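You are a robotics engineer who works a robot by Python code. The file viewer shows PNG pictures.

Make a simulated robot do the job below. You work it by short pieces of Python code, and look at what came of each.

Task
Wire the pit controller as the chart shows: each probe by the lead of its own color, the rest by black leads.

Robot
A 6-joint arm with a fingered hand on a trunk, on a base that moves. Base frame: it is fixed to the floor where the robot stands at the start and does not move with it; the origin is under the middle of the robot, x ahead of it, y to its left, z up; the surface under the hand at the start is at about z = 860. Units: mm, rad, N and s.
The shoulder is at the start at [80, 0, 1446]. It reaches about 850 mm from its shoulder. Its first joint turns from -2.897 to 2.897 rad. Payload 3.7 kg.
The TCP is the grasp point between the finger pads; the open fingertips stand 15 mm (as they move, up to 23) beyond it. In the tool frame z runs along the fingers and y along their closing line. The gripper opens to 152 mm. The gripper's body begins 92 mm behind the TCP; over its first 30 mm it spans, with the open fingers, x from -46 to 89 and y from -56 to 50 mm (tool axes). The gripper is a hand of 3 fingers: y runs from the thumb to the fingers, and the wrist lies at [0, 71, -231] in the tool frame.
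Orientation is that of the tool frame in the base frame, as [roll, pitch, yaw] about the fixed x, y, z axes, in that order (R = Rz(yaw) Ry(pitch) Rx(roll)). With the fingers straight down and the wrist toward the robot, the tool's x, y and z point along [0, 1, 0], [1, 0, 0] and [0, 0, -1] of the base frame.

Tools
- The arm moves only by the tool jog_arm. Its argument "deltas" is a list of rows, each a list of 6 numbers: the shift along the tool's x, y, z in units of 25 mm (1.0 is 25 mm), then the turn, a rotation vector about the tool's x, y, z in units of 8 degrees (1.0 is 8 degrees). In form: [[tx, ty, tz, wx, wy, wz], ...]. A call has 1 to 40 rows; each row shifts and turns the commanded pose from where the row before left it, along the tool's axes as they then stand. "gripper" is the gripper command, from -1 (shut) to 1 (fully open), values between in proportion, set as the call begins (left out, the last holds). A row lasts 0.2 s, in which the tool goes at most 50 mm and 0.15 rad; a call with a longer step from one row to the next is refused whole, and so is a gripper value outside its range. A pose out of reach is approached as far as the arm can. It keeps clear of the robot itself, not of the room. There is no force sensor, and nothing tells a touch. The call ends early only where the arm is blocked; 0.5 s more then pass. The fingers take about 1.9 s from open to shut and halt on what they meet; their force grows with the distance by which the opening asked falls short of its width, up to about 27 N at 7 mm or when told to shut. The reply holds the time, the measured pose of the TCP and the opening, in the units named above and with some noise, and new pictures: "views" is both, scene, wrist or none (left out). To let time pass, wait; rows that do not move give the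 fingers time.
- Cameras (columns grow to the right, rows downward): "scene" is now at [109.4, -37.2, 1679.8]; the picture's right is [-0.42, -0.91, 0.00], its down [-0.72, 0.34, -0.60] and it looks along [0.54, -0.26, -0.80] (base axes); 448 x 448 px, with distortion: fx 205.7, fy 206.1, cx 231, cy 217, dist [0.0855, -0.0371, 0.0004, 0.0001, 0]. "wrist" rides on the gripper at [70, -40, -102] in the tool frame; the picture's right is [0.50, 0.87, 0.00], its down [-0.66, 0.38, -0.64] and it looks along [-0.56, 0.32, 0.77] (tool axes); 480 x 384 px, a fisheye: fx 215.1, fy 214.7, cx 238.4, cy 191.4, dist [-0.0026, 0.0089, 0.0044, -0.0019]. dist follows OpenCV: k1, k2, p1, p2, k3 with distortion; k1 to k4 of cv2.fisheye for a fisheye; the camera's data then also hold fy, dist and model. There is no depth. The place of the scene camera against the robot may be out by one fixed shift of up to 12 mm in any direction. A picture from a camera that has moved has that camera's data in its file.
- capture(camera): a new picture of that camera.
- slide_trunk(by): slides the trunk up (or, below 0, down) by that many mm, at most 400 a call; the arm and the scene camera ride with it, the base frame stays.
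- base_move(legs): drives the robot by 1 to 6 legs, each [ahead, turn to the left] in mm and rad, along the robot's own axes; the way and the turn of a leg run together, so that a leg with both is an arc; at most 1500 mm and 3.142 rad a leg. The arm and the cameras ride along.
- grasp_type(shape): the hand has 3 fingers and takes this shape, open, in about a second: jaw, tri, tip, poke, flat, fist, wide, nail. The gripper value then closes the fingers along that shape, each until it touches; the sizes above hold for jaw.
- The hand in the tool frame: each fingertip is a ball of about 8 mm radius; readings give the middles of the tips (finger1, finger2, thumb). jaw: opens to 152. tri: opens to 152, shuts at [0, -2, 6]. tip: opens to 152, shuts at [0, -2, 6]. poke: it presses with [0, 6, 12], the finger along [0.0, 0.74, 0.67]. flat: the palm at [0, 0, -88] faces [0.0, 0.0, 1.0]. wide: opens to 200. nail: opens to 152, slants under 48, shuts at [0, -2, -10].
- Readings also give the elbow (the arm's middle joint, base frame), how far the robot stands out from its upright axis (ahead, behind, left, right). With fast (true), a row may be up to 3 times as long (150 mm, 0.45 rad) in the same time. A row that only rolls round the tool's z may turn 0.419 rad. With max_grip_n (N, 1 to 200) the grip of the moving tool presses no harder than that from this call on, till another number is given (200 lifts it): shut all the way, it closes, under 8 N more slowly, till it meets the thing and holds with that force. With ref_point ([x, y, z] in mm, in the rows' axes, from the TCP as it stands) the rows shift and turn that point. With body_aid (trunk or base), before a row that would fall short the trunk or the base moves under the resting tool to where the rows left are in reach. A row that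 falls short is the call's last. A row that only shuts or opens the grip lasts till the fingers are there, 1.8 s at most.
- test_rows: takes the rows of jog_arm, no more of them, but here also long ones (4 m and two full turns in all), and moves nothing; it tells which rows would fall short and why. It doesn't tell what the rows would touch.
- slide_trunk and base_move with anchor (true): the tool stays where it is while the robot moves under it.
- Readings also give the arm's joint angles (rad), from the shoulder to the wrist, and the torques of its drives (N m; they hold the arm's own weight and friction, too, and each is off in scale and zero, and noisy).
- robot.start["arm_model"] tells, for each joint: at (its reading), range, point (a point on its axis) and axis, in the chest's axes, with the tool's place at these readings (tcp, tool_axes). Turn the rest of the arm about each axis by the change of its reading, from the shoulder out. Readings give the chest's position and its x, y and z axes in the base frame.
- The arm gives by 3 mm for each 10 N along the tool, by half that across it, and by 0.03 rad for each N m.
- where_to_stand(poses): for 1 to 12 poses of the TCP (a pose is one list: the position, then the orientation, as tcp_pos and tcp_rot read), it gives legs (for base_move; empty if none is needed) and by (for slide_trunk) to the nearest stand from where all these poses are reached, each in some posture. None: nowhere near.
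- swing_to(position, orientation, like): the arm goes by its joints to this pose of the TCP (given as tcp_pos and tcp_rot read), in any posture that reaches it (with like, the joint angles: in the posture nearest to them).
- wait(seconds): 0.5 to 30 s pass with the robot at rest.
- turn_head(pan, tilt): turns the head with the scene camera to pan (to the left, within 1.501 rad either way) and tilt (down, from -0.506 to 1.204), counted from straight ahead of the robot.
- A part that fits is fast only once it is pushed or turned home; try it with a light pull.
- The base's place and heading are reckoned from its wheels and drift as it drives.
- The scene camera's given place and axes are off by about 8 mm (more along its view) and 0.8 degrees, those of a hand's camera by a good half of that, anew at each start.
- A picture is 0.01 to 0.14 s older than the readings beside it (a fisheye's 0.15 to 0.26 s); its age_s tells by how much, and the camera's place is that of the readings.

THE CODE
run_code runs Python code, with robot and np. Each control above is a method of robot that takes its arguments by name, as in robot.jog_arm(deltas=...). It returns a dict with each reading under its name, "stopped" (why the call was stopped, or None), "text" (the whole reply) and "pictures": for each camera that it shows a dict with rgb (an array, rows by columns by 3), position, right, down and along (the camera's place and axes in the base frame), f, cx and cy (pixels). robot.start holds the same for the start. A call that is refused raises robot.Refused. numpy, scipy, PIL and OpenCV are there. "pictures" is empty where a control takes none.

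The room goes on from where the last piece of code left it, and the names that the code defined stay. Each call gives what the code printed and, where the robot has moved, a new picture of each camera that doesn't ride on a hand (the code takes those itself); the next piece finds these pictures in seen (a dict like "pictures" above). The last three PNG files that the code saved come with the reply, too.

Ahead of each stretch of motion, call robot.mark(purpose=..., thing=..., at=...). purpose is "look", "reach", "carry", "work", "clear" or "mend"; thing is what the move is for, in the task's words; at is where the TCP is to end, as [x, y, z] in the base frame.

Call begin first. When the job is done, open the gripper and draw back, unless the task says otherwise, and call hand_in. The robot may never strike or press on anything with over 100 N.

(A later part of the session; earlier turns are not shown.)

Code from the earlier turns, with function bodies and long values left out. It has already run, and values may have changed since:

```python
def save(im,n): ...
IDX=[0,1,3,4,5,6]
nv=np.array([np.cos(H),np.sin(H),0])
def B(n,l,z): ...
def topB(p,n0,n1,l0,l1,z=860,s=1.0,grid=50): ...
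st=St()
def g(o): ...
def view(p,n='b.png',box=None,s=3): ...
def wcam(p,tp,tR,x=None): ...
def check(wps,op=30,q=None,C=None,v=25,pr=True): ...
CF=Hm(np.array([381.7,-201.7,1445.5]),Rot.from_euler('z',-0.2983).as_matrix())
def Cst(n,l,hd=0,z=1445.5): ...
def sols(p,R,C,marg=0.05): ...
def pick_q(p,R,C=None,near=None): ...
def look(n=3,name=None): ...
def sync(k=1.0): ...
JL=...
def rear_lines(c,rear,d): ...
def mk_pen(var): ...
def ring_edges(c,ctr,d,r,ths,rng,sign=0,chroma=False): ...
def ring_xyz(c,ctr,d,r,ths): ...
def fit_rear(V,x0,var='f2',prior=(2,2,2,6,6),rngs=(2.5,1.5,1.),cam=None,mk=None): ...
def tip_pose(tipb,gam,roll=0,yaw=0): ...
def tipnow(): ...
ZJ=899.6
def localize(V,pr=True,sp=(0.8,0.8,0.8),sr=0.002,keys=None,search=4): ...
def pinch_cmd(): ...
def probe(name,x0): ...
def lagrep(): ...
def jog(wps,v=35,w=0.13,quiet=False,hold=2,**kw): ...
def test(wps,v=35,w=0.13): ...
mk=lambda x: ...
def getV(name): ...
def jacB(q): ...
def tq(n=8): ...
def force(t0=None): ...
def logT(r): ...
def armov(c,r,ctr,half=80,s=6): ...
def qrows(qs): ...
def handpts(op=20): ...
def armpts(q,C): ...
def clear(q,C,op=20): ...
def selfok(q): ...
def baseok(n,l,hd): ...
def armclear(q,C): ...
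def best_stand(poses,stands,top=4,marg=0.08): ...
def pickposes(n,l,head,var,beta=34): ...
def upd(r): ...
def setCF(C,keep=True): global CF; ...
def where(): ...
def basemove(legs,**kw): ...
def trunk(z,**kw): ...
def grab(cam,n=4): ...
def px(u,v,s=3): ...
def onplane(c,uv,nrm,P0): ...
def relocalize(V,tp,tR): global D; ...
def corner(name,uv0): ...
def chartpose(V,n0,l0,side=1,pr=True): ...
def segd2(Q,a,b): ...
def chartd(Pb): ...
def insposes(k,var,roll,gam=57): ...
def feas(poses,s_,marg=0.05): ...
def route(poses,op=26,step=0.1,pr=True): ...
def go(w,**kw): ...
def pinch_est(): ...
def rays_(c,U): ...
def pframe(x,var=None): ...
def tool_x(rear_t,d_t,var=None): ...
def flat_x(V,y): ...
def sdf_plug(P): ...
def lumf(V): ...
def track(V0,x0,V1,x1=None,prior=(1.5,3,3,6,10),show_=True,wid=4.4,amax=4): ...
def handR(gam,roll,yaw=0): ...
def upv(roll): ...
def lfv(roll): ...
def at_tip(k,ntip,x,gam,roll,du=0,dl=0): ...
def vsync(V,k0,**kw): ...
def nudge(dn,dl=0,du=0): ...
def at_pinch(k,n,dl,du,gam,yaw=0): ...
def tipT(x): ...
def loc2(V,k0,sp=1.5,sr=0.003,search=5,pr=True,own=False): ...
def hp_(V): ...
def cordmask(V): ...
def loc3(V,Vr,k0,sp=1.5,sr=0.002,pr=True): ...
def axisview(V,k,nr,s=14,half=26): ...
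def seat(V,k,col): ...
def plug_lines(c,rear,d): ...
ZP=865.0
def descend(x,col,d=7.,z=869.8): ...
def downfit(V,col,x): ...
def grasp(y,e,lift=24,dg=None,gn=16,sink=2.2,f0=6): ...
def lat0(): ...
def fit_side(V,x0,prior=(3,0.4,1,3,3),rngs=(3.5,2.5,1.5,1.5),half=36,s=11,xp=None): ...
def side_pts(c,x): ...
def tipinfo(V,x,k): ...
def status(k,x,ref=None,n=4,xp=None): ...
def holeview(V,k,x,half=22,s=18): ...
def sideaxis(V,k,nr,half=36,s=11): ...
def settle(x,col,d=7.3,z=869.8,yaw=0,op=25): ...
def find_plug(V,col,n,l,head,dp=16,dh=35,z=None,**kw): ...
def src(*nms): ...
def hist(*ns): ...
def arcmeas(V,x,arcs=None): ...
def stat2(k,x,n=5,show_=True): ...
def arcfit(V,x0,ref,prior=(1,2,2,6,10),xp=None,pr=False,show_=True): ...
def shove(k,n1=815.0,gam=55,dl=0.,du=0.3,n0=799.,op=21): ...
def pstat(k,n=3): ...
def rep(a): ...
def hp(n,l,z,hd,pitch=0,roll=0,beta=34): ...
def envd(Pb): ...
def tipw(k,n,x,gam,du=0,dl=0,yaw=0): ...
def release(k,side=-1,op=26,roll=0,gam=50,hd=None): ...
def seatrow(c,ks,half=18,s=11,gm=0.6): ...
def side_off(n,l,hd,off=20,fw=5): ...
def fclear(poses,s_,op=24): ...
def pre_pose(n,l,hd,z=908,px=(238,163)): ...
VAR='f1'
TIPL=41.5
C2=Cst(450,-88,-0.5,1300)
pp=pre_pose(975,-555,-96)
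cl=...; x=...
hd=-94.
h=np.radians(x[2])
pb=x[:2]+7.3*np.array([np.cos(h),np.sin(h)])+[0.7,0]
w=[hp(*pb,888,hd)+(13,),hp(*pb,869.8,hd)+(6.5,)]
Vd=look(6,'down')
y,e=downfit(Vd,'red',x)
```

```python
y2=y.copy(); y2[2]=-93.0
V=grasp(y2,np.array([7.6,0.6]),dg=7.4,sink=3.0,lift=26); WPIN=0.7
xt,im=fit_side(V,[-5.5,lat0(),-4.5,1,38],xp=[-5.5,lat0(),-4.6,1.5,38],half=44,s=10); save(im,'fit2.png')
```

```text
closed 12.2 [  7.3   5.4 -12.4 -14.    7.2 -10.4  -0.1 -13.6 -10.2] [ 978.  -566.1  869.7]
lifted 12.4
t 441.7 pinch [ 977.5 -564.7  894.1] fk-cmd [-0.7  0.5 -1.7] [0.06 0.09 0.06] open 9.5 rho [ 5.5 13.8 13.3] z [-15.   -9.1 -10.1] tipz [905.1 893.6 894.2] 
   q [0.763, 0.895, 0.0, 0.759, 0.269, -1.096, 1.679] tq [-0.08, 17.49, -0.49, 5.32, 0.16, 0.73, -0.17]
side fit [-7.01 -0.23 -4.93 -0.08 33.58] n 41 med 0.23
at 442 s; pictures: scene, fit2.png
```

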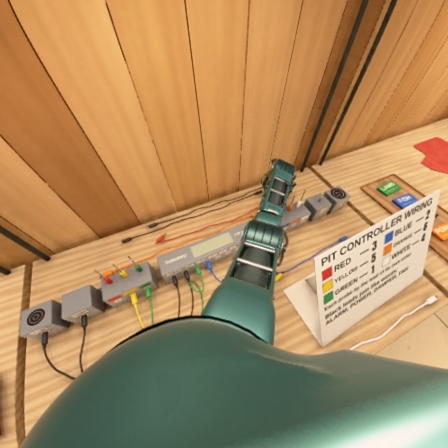

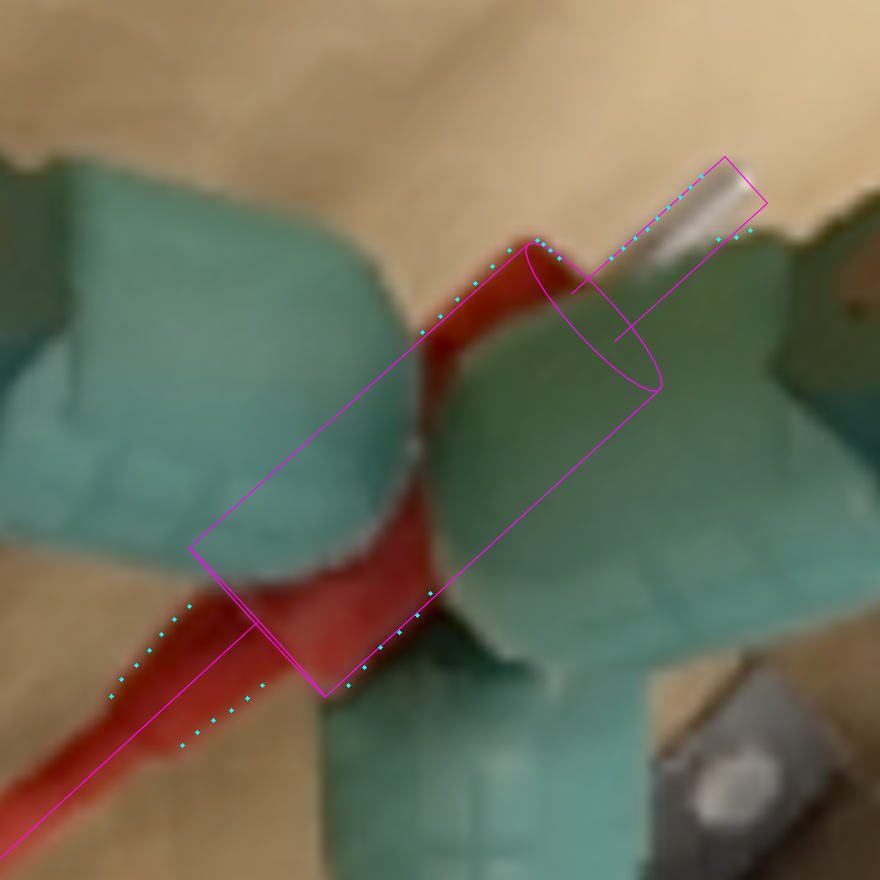

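```python
XP=xt.copy()
w,cl=route([hp(988,-555,990,-93,3),hp(992,-490,1150,-80,25),hp(988,-360,1350,-50,58),hp(980,-200,1560,-15,80)],op=10)
w=[(p,R,30) for p,R,_ in w]
robot.mark(purpose='carry',thing='red lead over the boxes to the RED probe jack',at=list(map(float,at_tip('RED',829,xt,44,-29)[0])))
C2=Cst(200,-85,-0.5,1300)
for p in [(690,50,1560,15,82),(640,290,1490,40,80),(625,305,1430,42,78),(630,240,1385,38,78),(640,150,1300,25,80),(680,80,1170,15,65),(730,70,1040,8,33)]:
    print(p,[q[IDX].round(2).tolist() for q in sols(*hp(*p),C2,0.04) if selfok(q)])
if min(cl.values())>7 and go(w,hold=2):
    V=look(4,'lift'); x_,im=fit_side(V,xt,xp=XP,half=44,s=10); save(im,'fit2.png')
    S=grab('scene',4); save(topB(S,900,1140,-750,300,z=865,s=1.6),'t.png')
```

```text
rows 23 qend [ 0.46  1.35  0.    2.26  0.85 -1.88  1.26] {'table': 56, 'wall': 23, 'boxes': 19, 'probes': 30, 'chart': 58, 'plugs': 151} selfok True
(690, 50, 1560, 15, 82) [[-0.1, 1.38, 2.39, 0.84, -1.97, 1.34]]
(640, 290, 1490, 40, 80) [[-0.69, 1.1, 2.26, 0.62, -1.73, 1.04]]
(625, 305, 1430, 42, 78) [[-0.74, 0.93, 2.34, 0.6, -1.68, 1.0]]
(630, 240, 1385, 38, 78) []
(640, 150, 1300, 25, 80) []
(680, 80, 1170, 15, 65) []
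(730, 70, 1040, 8, 33) [[-0.26, 0.2, 2.32, 0.52, -1.69, 1.08]]
test(46 rows): every row is in reach
t 452.6 pinch [ 980.2 -201.1 1561.3] fk-cmd [ 0.2 -1.1  1.3] [ 0.26 -0.    0.26] open 9.0 rho [ 7.3 13.8 13.3] z [-12.6  -9.1 -10.1] tipz [1573.3 1562.1 1561.3] 
   q [0.468, 1.353, 0.0, 2.258, 0.86, -1.869, 1.267] tq [-0.28, 13.37, -0.64, -0.56, -0.35, 1.3, -0.2]
side fit [-6.4  -0.44 -4.67  2.62 35.26] n 27 med 0.13
at 456 s; pictures: scene, fit2.png, t.png
```

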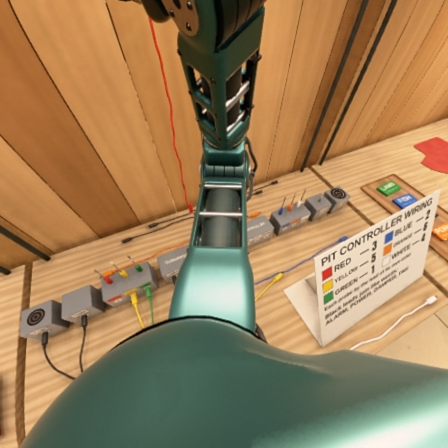

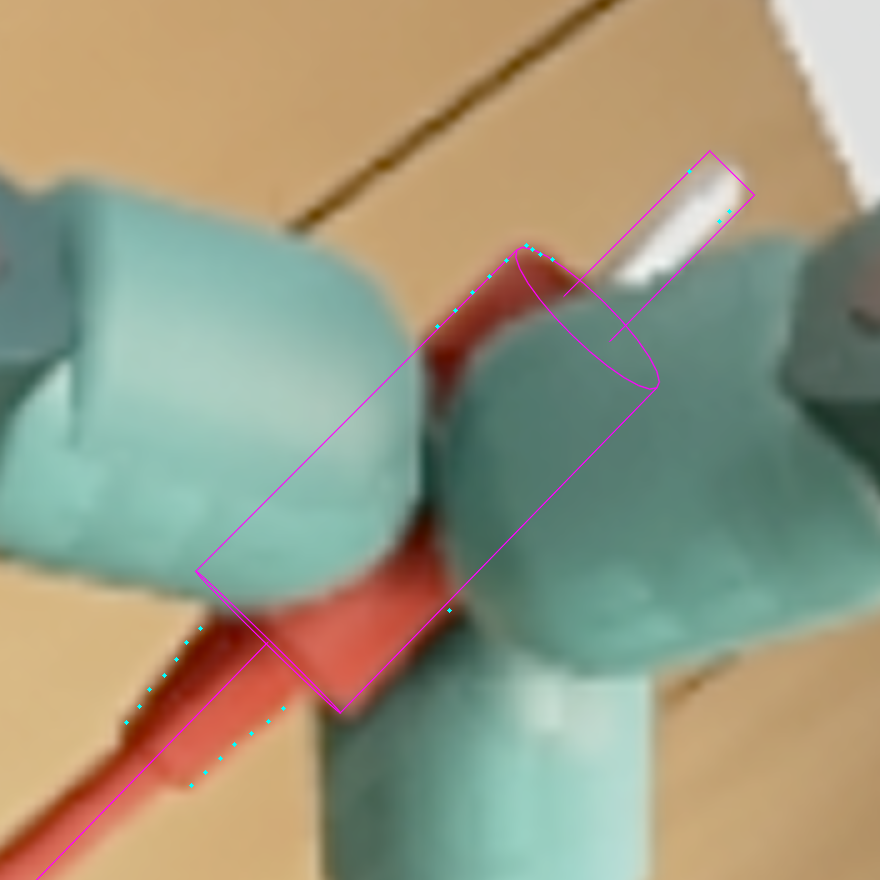

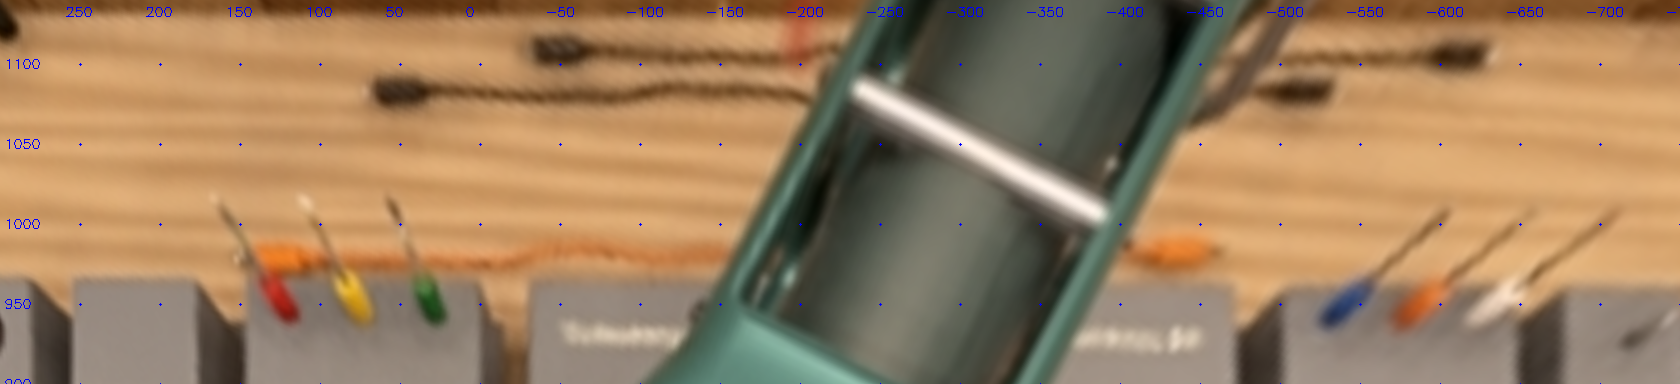

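```python
f=lambda a:None if a is None else np.round(a[1:],2).tolist()
for nb in(120,160,200):
    s_=(nb,-85,-0.5,1300); C2=Cst(*s_)
    print(s_,'RED',f(feas(insposes('RED','f1',-29),s_)),'j3',f(feas(insposes('j3','f2',29),s_)),'pick',[f(feas(pickposes(600,250,h,'f2'),s_)) for h in(50,70,90,110)])
    for p in [(690,50,1560),(640,290,1490),(615,300,1430),(615,240,1385),(625,150,1300),(670,80,1170),(730,70,1040)]:
        out=[]
        for hd in(0,20,40,60,80):
            ok=[pt for pt in range(0,91,10) if [q for q in sols(*hp(*p,hd,pt),C2,0.06) if selfok(q)]]
            out.append((hd,ok[:1]+ok[-1:]))
        print('   ',p,out)
```

```text
(120, -85, -0.5, 1300) RED [122.37, 0.48, 1.27] j3 [71.57, 0.43, 1.32] pick [[106.19, 0.17, 1.72], [100.64, 0.33, 1.54], [97.45, 0.45, 1.41], [100.48, 0.52, 1.34]]
    (690, 50, 1560) [(0, [80, 90]), (20, [70, 90]), (40, [60, 90]), (60, [60, 90]), (80, [80, 90])]
    (640, 290, 1490) [(0, [60, 90]), (20, [60, 90]), (40, [60, 90]), (60, [50, 90]), (80, [60, 90])]
    (615, 300, 1430) [(0, [60, 90]), (20, [60, 90]), (40, [60, 90]), (60, [60, 90]), (80, [60, 90])]
    (615, 240, 1385) [(0, [60, 90]), (20, [70, 90]), (40, [60, 90]), (60, [60, 90]), (80, [60, 90])]
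    (625, 150, 1300) [(0, [60, 90]), (20, [80, 90]), (40, [60, 90]), (60, [60, 90]), (80, [70, 90])]
    (670, 80, 1170) [(0, [40, 90]), (20, [50, 90]), (40, [50, 90]), (60, [60, 90]), (80, [])]
    (730, 70, 1040) [(0, [10, 90]), (20, [20, 90]), (40, [40, 90]), (60, [50, 90]), (80, [])]
(160, -85, -0.5, 1300) RED [100.87, 0.38, 1.38] j3 [71.57, 0.34, 1.41] pick [[94.31, 0.09, 1.79], [88.68, 0.26, 1.62], [85.52, 0.38, 1.48], [86.54, 0.45, 1.41]]
    (690, 50, 1560) [(0, [90, 90]), (20, [80, 90]), (40, [60, 90]), (60, [60, 90]), (80, [70, 90])]
    (640, 290, 1490) [(0, [60, 90]), (20, [70, 90]), (40, [70, 90]), (60, [60, 90]), (80, [60, 90])]
    (615, 300, 1430) [(0, [60, 90]), (20, [70, 90]), (40, [70, 90]), (60, [60, 90]), (80, [60, 90])]
    (615, 240, 1385) [(0, [70, 90]), (20, [70, 90]), (40, [70, 90]), (60, [60, 90]), (80, [60, 90])]
    (625, 150, 1300) [(0, []), (20, []), (40, [80, 90]), (60, [60, 90]), (80, [70, 90])]
    (670, 80, 1170) [(0, [70, 90]), (20, [70, 90]), (40, [50, 90]), (60, [60, 90]), (80, [])]
    (730, 70, 1040) [(0, [20, 90]), (20, [30, 90]), (40, [40, 90]), (60, [60, 90]), (80, [])]
(200, -85, -0.5, 1300) RED [81.11, 0.29, 1.45] j3 [71.57, 0.26, 1.48] pick [None, [78.11, 0.19, 1.68], [74.49, 0.32, 1.54], [72.32, 0.4, 1.46]]
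    (690, 50, 1560) [(0, []), (20, [80, 90]), (40, [60, 90]), (60, [60, 90]), (80, [70, 90])]
    (640, 290, 1490) [(0, [60, 90]), (20, [80, 90]), (40, [70, 90]), (60, [60, 90]), (80, [60, 90])]
    (615, 300, 1430) [(0, [60, 90]), (20, [70, 90]), (40, [70, 90]), (60, [60, 90]), (80, [60, 90])]
    (615, 240, 1385) [(0, [70, 90]), (20, []), (40, []), (60, [60, 90]), (80, [60, 90])]
    (625, 150, 1300) [(0, []), (20, []), (40, []), (60, [60, 90]), (80, [60, 90])]
    (670, 80, 1170) [(0, [80, 90]), (20, [80, 90]), (40, [50, 90]), (60, [60, 90]), (80, [])]
    (730, 70, 1040) [(0, [20, 90]), (20, [30, 90]), (40, [40, 90]), (60, [60, 90]), (80, [])]
at 456 s; pictures: none, as the robot has not moved
```

```python
r=basemove([[-328,0]])
w,cl=route([hp(680,50,1560,20,80),hp(635,255,1495,35,76),hp(610,285,1430,38,74),hp(607,228,1387,38,72),hp(620,140,1300,38,68),hp(672,85,1170,22,58),hp(730,78,1040,8,28)],op=10)
w=[(p,R,30) for p,R,_ in w]
if min(cl.values())>12 and go(w[:38] if len(w)>38 else w,hold=3):
    V=look(5,'laid'); x_,im=fit_side(V,x_,xp=XP,half=44,s=10); save(im,'fit2.png'); view(V,'w.png',s=2)
    S=grab('scene',6); save(topB(S,450,900,-300,400,z=865,s=2),'t.png')
```

```text
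base [ 120.6  -85.2 1300. ] hd -0.6
t 461.8 pinch [ 653.  -199.6 1560.8] fk-cmd [ 0.8 -1.   0.8] [0.27 0.04 0.21] open 9.0 rho [ 7.3 13.8 13.3] z [-12.6  -9.1 -10.1] tipz [1572.8 1561.6 1560.8] 
   q [0.468, 1.353, 0.0, 2.258, 0.86, -1.869, 1.267] tq [-0.57, 14.21, -0.7, -0.82, -0.31, 1.31, -0.23]
rows 35 qend [-0.22  0.44  0.    1.99  0.55 -1.69  1.06] {'table': 94, 'wall': 355, 'boxes': 144, 'probes': 137, 'chart': 179, 'plugs': 143} selfok True
test(58 rows): every row is in reach
t 475.9 pinch [ 728.6   80.5 1041.9] fk-cmd [-1.4  2.6  1.9] [0.14 0.16 0.09] open 8.9 rho [ 7.3 13.8 13.3] z [-11.7  -9.1 -10.1] tipz [1055.3 1041.9 1042. ] 
   q [-0.229, 0.44, 0.0, 1.998, 0.548, -1.696, 1.073] tq [0.24, 11.41, -0.47, 4.77, 0.37, 1.03, -0.24]
side fit [-6.46 -0.53 -4.21  2.6  34.31] n 30 med 0.20
at 476 s; pictures: scene, fit2.png, w.png, t.png
```

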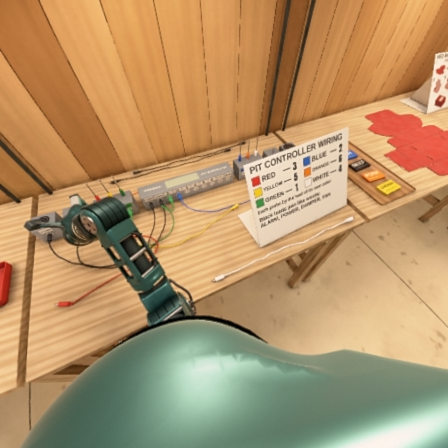

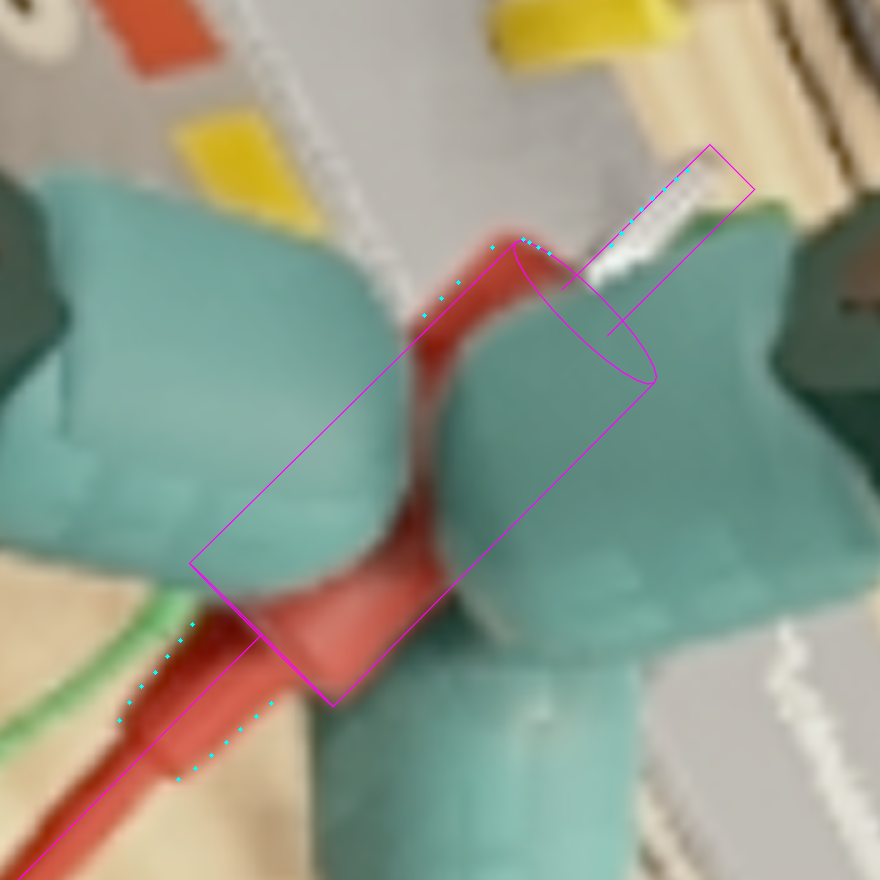

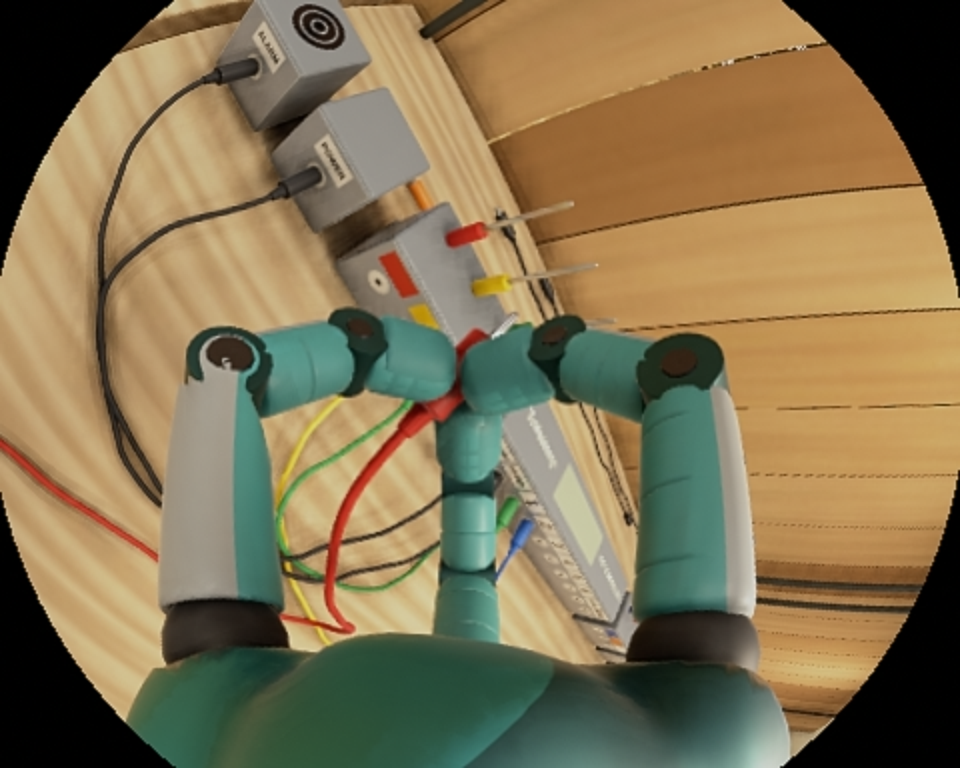

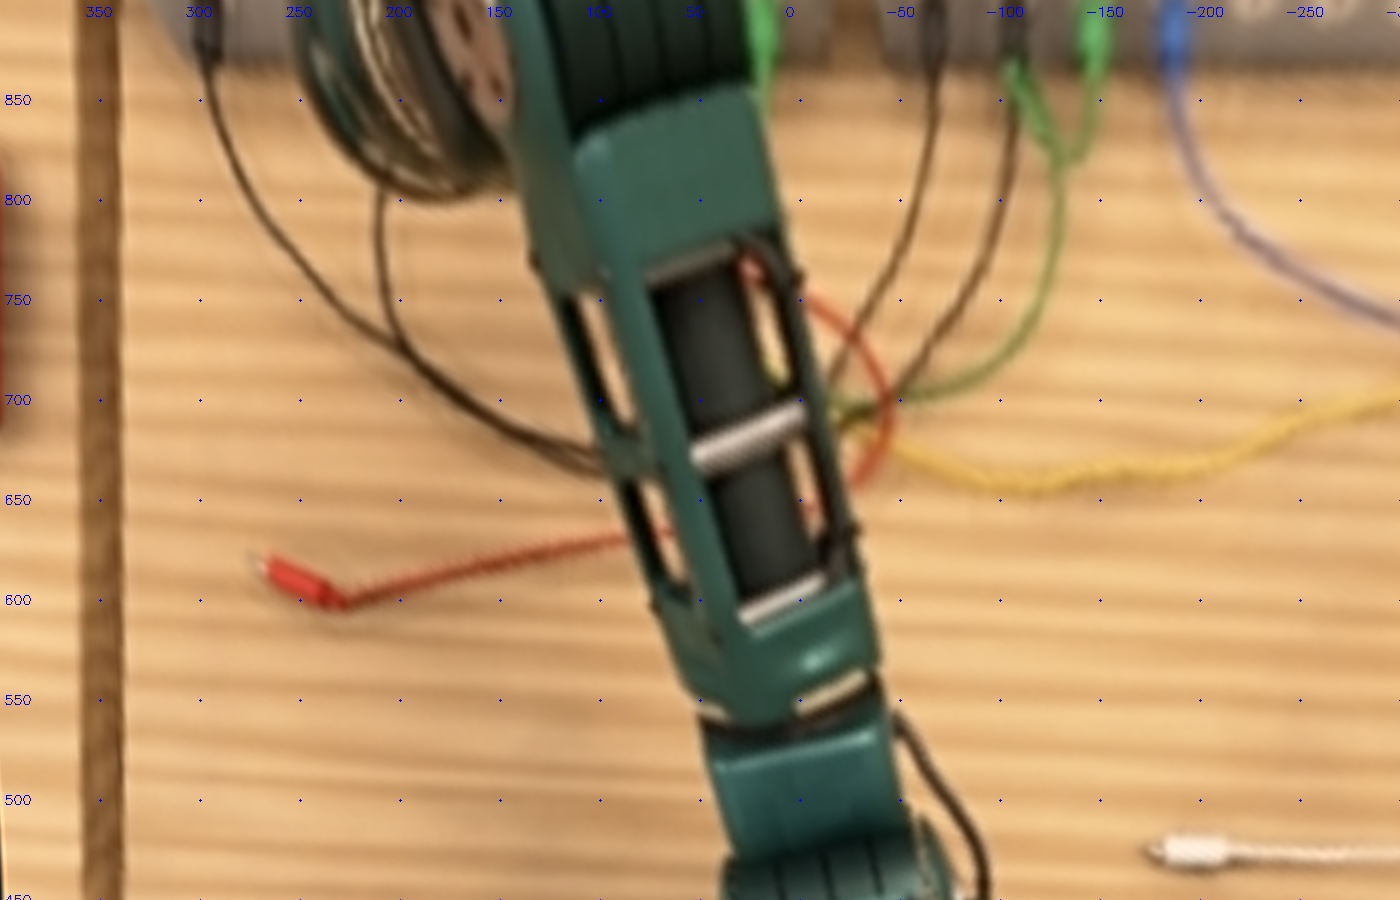

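```python
K='RED'; ROLL=-29
tp,tR=loc2(V,K,own=True,sp=4,sr=0.004,search=8); relocalize(V,tp,tR); sync()
xt=np.array([-6.45,-0.45,-4.45,2.3,35.0]); XP=xt.copy()
tg=at_tip(K,829,xt,43,ROLL)
w,cl=route([hp(765,92,955,0,8,-16,38),tg],op=10); w=[(p,R,32) for p,R,_ in w]
if go(w,hold=3):
    V=look(6,'pre'); tp,tR=vsync(V,K,own=True,sp=2.5); VPRE=wcam(V,tp,tR); T0q=np.array(st.r['joint torques'])[IDX]; WPIN=0
    V,x_,im=status(K,xt,None,n=6); x_,im=fit_side(V,xt,prior=(3,0.4,1,2,4),rngs=(3,2,1.5,1.5),xp=XP); tipinfo(V,x_,K)
    save(im,'a.png'); save(holeview(V,K,x_),'b.png'); view(V,'w.png',s=2)
```

```text
loc2 [-0.09  1.77 -0.45] [ 0.01 -0.    0.01] [('RED', [-0.0, -0.0])]
base [ 120.5  -83.6 1300. ] hd -0.6
rows 7 qend [-0.44  0.74  0.    1.05 -0.04 -1.46  1.2 ] {'table': 10, 'wall': 278, 'boxes': 10, 'probes': 53, 'chart': 320, 'plugs': 15} selfok True
test(7 rows): every row is in reach
t 478.4 pinch [793.4  90.5 899.3] fk-cmd [-0.3  1.5  0.3] [ 0.16 -0.2   0.21] open 9.0 rho [ 9.5 13.8 13.3] z [-12.3  -9.1 -10.1] tipz [911.1 904.9 893.9] 
   q [-0.442, 0.735, 0.0, 1.054, -0.038, -1.456, 1.199] tq [-0.02, 16.1, -0.48, 5.41, -0.12, 0.6, -0.2]
loc2 [-0.67 -0.17 -0.5 ] [ 0.  0. -0.] [('RED', [-0.0, 0.0])]
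base [ 119.9  -83.7 1300. ] hd -0.6
  pinch [792.7   1.4  -0.1] tip [828.    1.3   0.5] pitch 8.3 yaw 0.1 lag [-0. -0.  0.] F [0. 0. 0.] tips [  7.9   5.2 -12.3 -11.7   7.3  -9.1  -0.4 -13.3 -10.1]
side fit [-6.02 -0.48 -4.61  4.45 36.75] n 34 med 0.11
tip [828.42   2.78  -0.67] sight [ 0.44 -0.5  -0.75] dir [2.2 6.5]
at 478 s; pictures: scene, a.png, b.png, w.png
```

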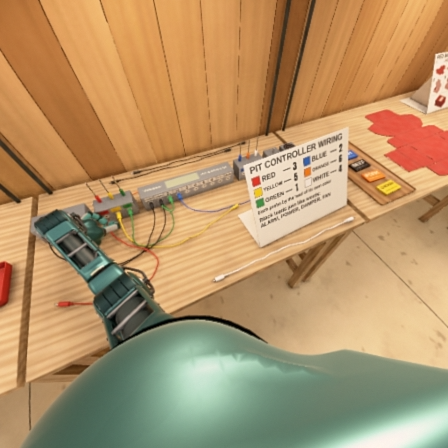

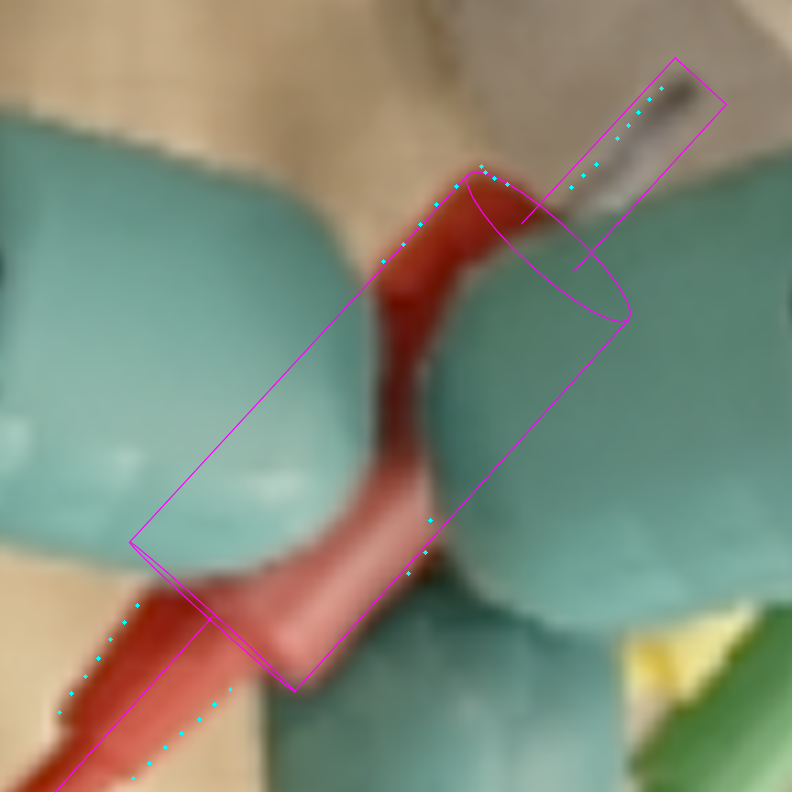

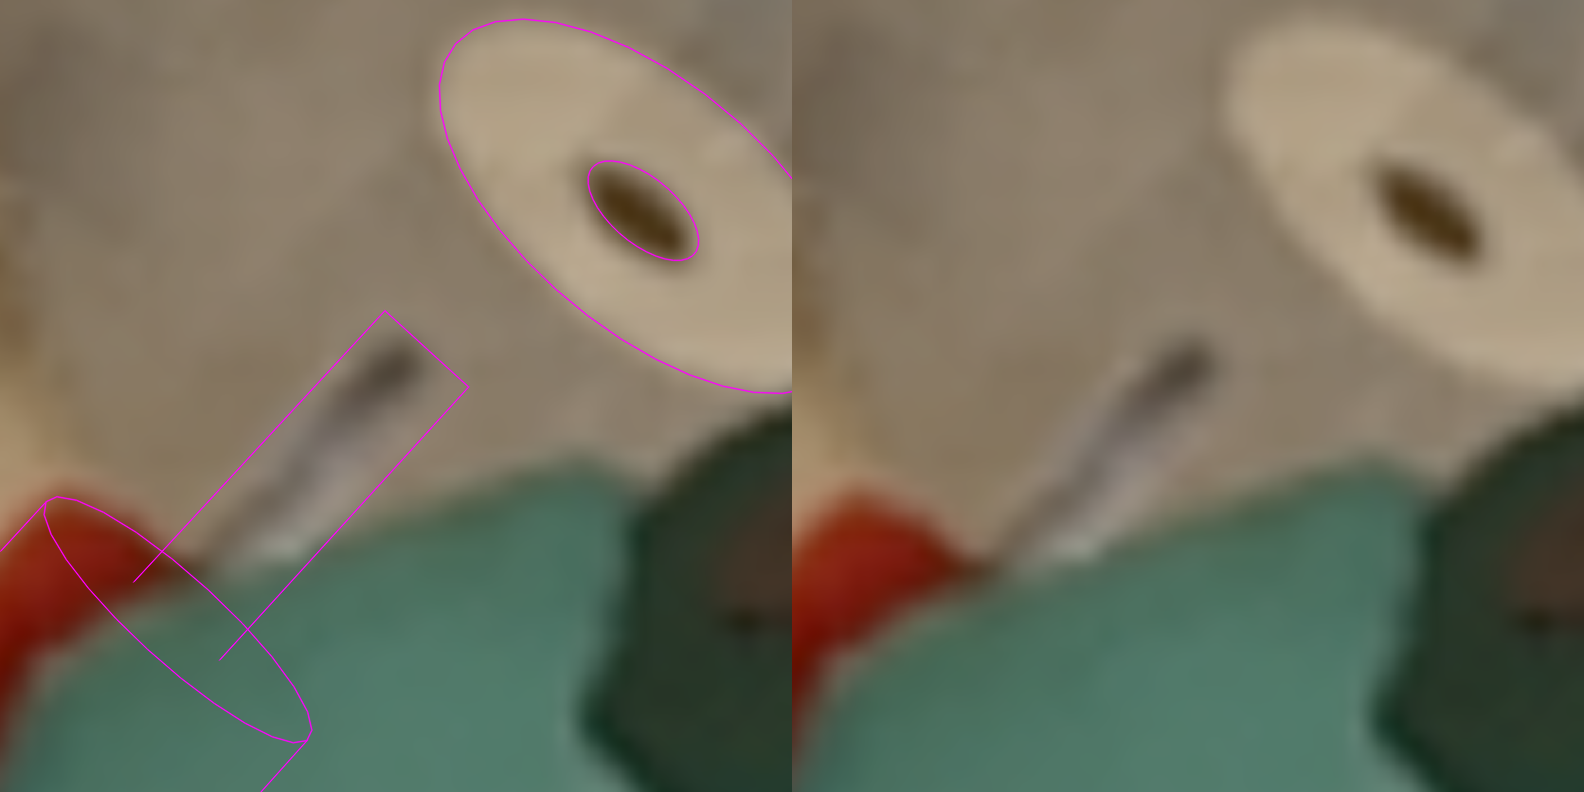

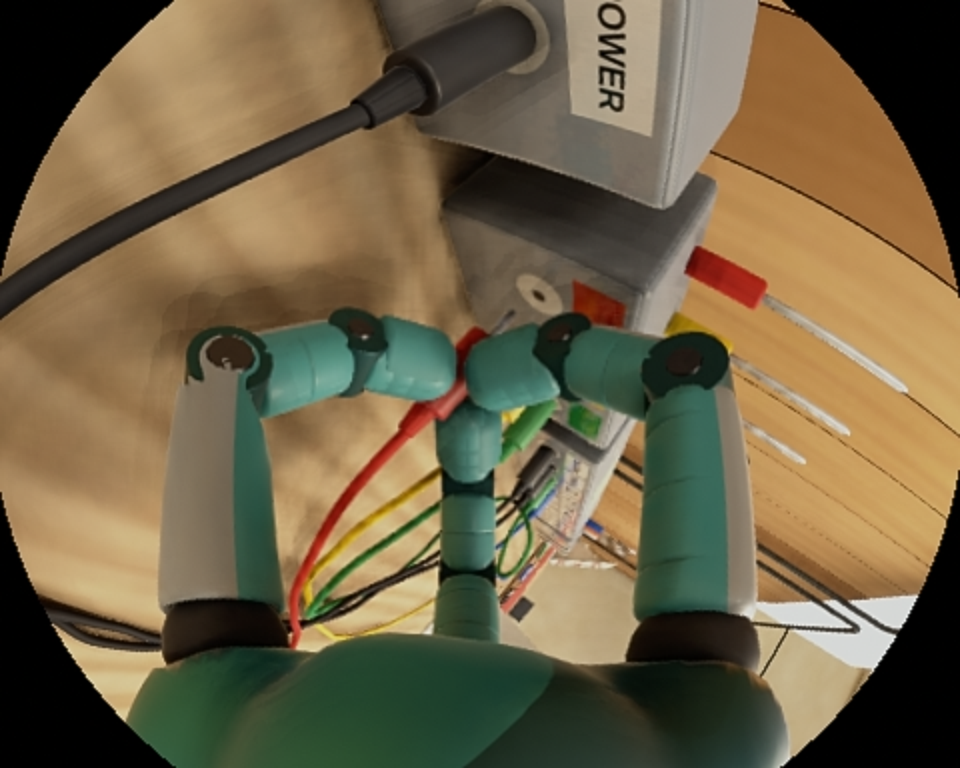

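```python
xt=x_.copy(); XP=x_.copy()
robot.mark(purpose='work',thing='push red plug into the RED probe jack',at=list(map(float,nudge(24))))
jog([(nudge(7.3,-2.6,1.0),st.cR,4)],hold=2,quiet=True)
V,x_,im=status(K,xt,None,n=6); x_,im=fit_side(V,xt,prior=(3,0.4,1,1,4),rngs=(2,1.5,1.5),xp=XP); tipinfo(V,x_,K)
r_,d_=mk_pen(VAR)(x_); U=np.array([nv,lfv(ROLL),upv(ROLL)]); T=U@(V['loc'][0]+V['loc'][1]@(r_+TIPL*d_)-B(0,JL[K],ZJ))
im0=holeview(V,K,x_)
if np.abs(T[1:]).max()<2:
    jog([(nudge(2,-T[1],-T[2]),st.cR,2),(nudge(843.5-T[0],-T[1],-T[2]+0.3),st.cR,2.2)],hold=2,quiet=True)
    V,x_,im=status(K,x_,None,n=6); x_,im=fit_side(V,x_,prior=(3,0.4,1,2,4),rngs=(2,1.5,1.5),xp=XP); tipinfo(V,x_,K)
    save(sideaxis(V,K,802),'b.png')
save(im0,'a.png')
```

```text
pinch [800.5  -2.3   1.3] tip [836.2  -0.9   0.7] pitch 6.5 yaw 2.3 lag [ 0.5 -1.1  0.4] F [-0.6  0.4 -0.5] tips [  8.    3.8 -12.  -11.7   7.3  -9.1  -0.4 -13.3 -10.1]
side fit [-6.08 -0.57 -4.56  4.71 36.37] n 37 med 0.05
tip [836.14  -0.82   0.99] sight [ 0.44 -0.49 -0.75] dir [2.6 6.8]
  pinch [806.2  -0.8   0.8] tip [841.9   0.8   0.5] pitch 6.8 yaw 2.7 lag [-1.1 -0.4  0.6] F [ 5.5  0.1 -1.7] tips [  5.5   2.6 -14.2 -11.7   7.3  -9.1  -0.4 -13.3 -10.1]
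side fit [-6.61 -0.53 -4.66  4.38 35.07] n 34 med 0.06
tip [841.39   0.6    1.11] sight [ 0.44 -0.5  -0.75] dir [2.3 8.1]
at 482 s; pictures: scene, b.png, a.png
```

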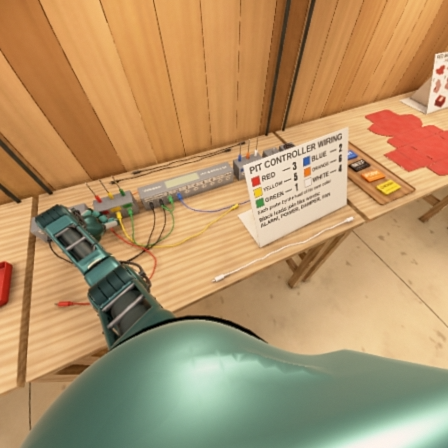

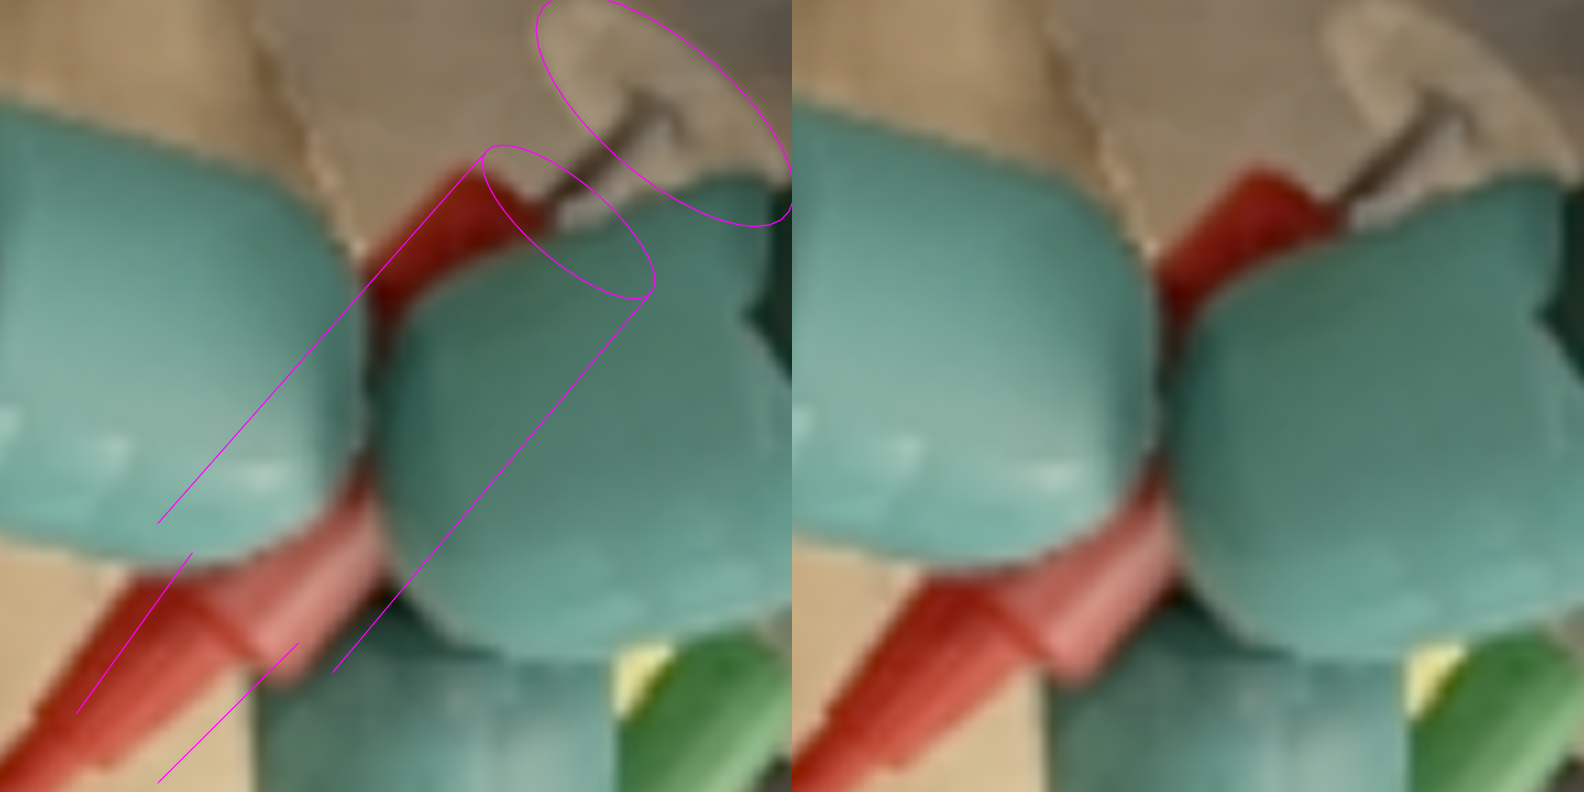

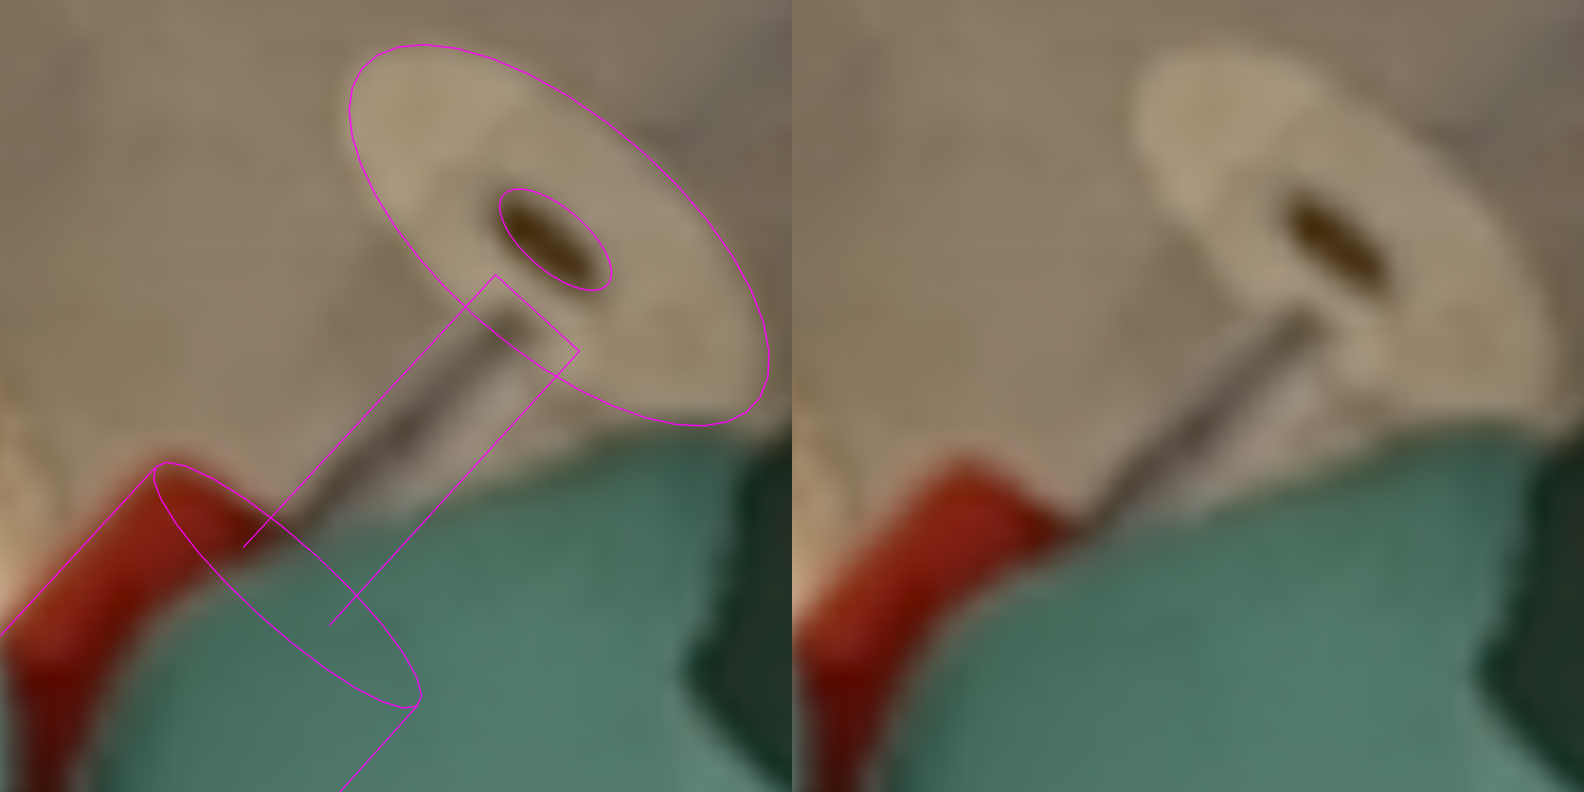

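```python
w=[at_pinch(K,809.5,0.3,5.0,48,3)+(1.5,),at_pinch(K,815,0.5,7.2,57,3)+(1.5,)]
check(w,op=8); jog(w,hold=2,quiet=True)
V,x_,im=status(K,x_,None,n=6); x_,im=fit_side(V,[-6.3,-0.5,-5,3,56],prior=(3,0.4,1,2,4),rngs=(3,2,1.5,1.5)); tipinfo(V,x_,K)
save(sideaxis(V,K,805.5),'a.png')
```

```text
ik err 0.0001 margins [2.42 1.43 1.   2.77 0.64 1.84] maxstep 0.06 qend [-0.44  0.64  0.    1.14 -0.09 -1.25  1.09] {'table': 9, 'wall': 266, 'boxes': -1, 'probes': 41, 'chart': 359, 'plugs': 9}
  pinch [812.2  -0.3   4.6] tip [846.3   0.6  13. ] pitch 21.4 yaw 1.7 lag [-2.8 -0.8 -2.7] F [5.6 0.9 1.9] tips [  4.    1.9 -14.5 -11.5   7.1 -11.2  -0.4 -13.3 -10.1]
side fit [-6.04 -0.82 -3.88  3.46 57.77] n 29 med 0.17
tip [847.51  -0.41  -0.02] sight [ 0.56 -0.49 -0.67] dir [ 0.6 -1.3]
at 484 s; pictures: scene, a.png
```

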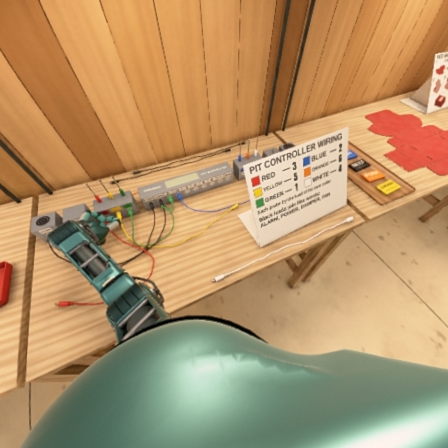

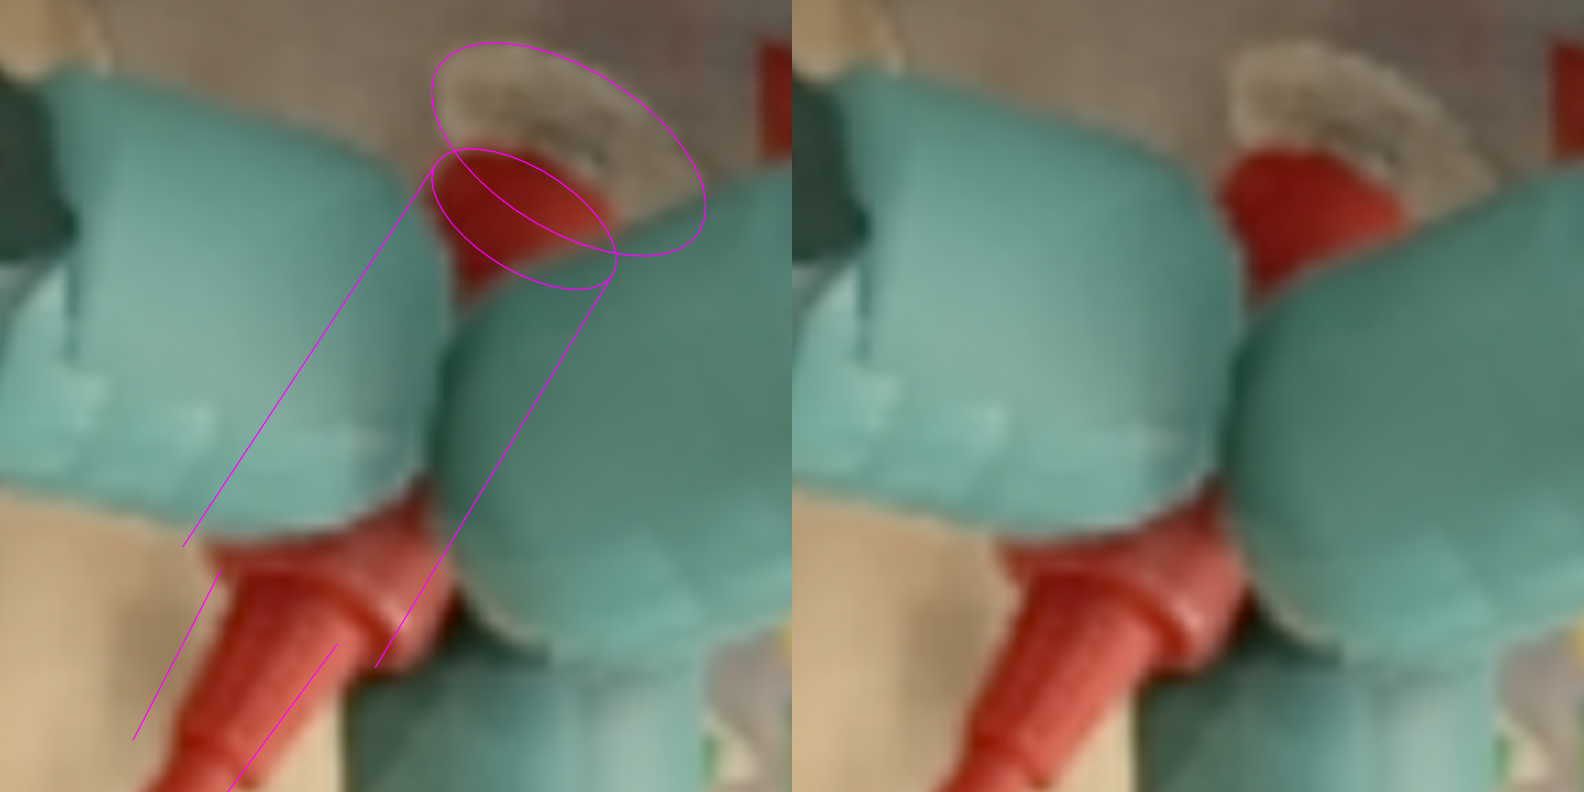

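```python
jog([at_pinch(K,817,1.4,6.3,58,3)+(2.2,),at_pinch(K,826,1.4,6.3,59,3)+(2.2,)],hold=2,quiet=True,max_grip_n=24)
V=pstat(K,6); save(sideaxis(V,K,811),'a.png')
```

```text
pinch [817.6   0.8   4.2] lag [-8.4 -0.6 -2.2] F [12.1  2.   2.7] tips [  3.7   2.8 -15.7 -11.5   7.1 -11.2  -0.4 -13.3 -10.1]
at 487 s; pictures: scene, a.png
```

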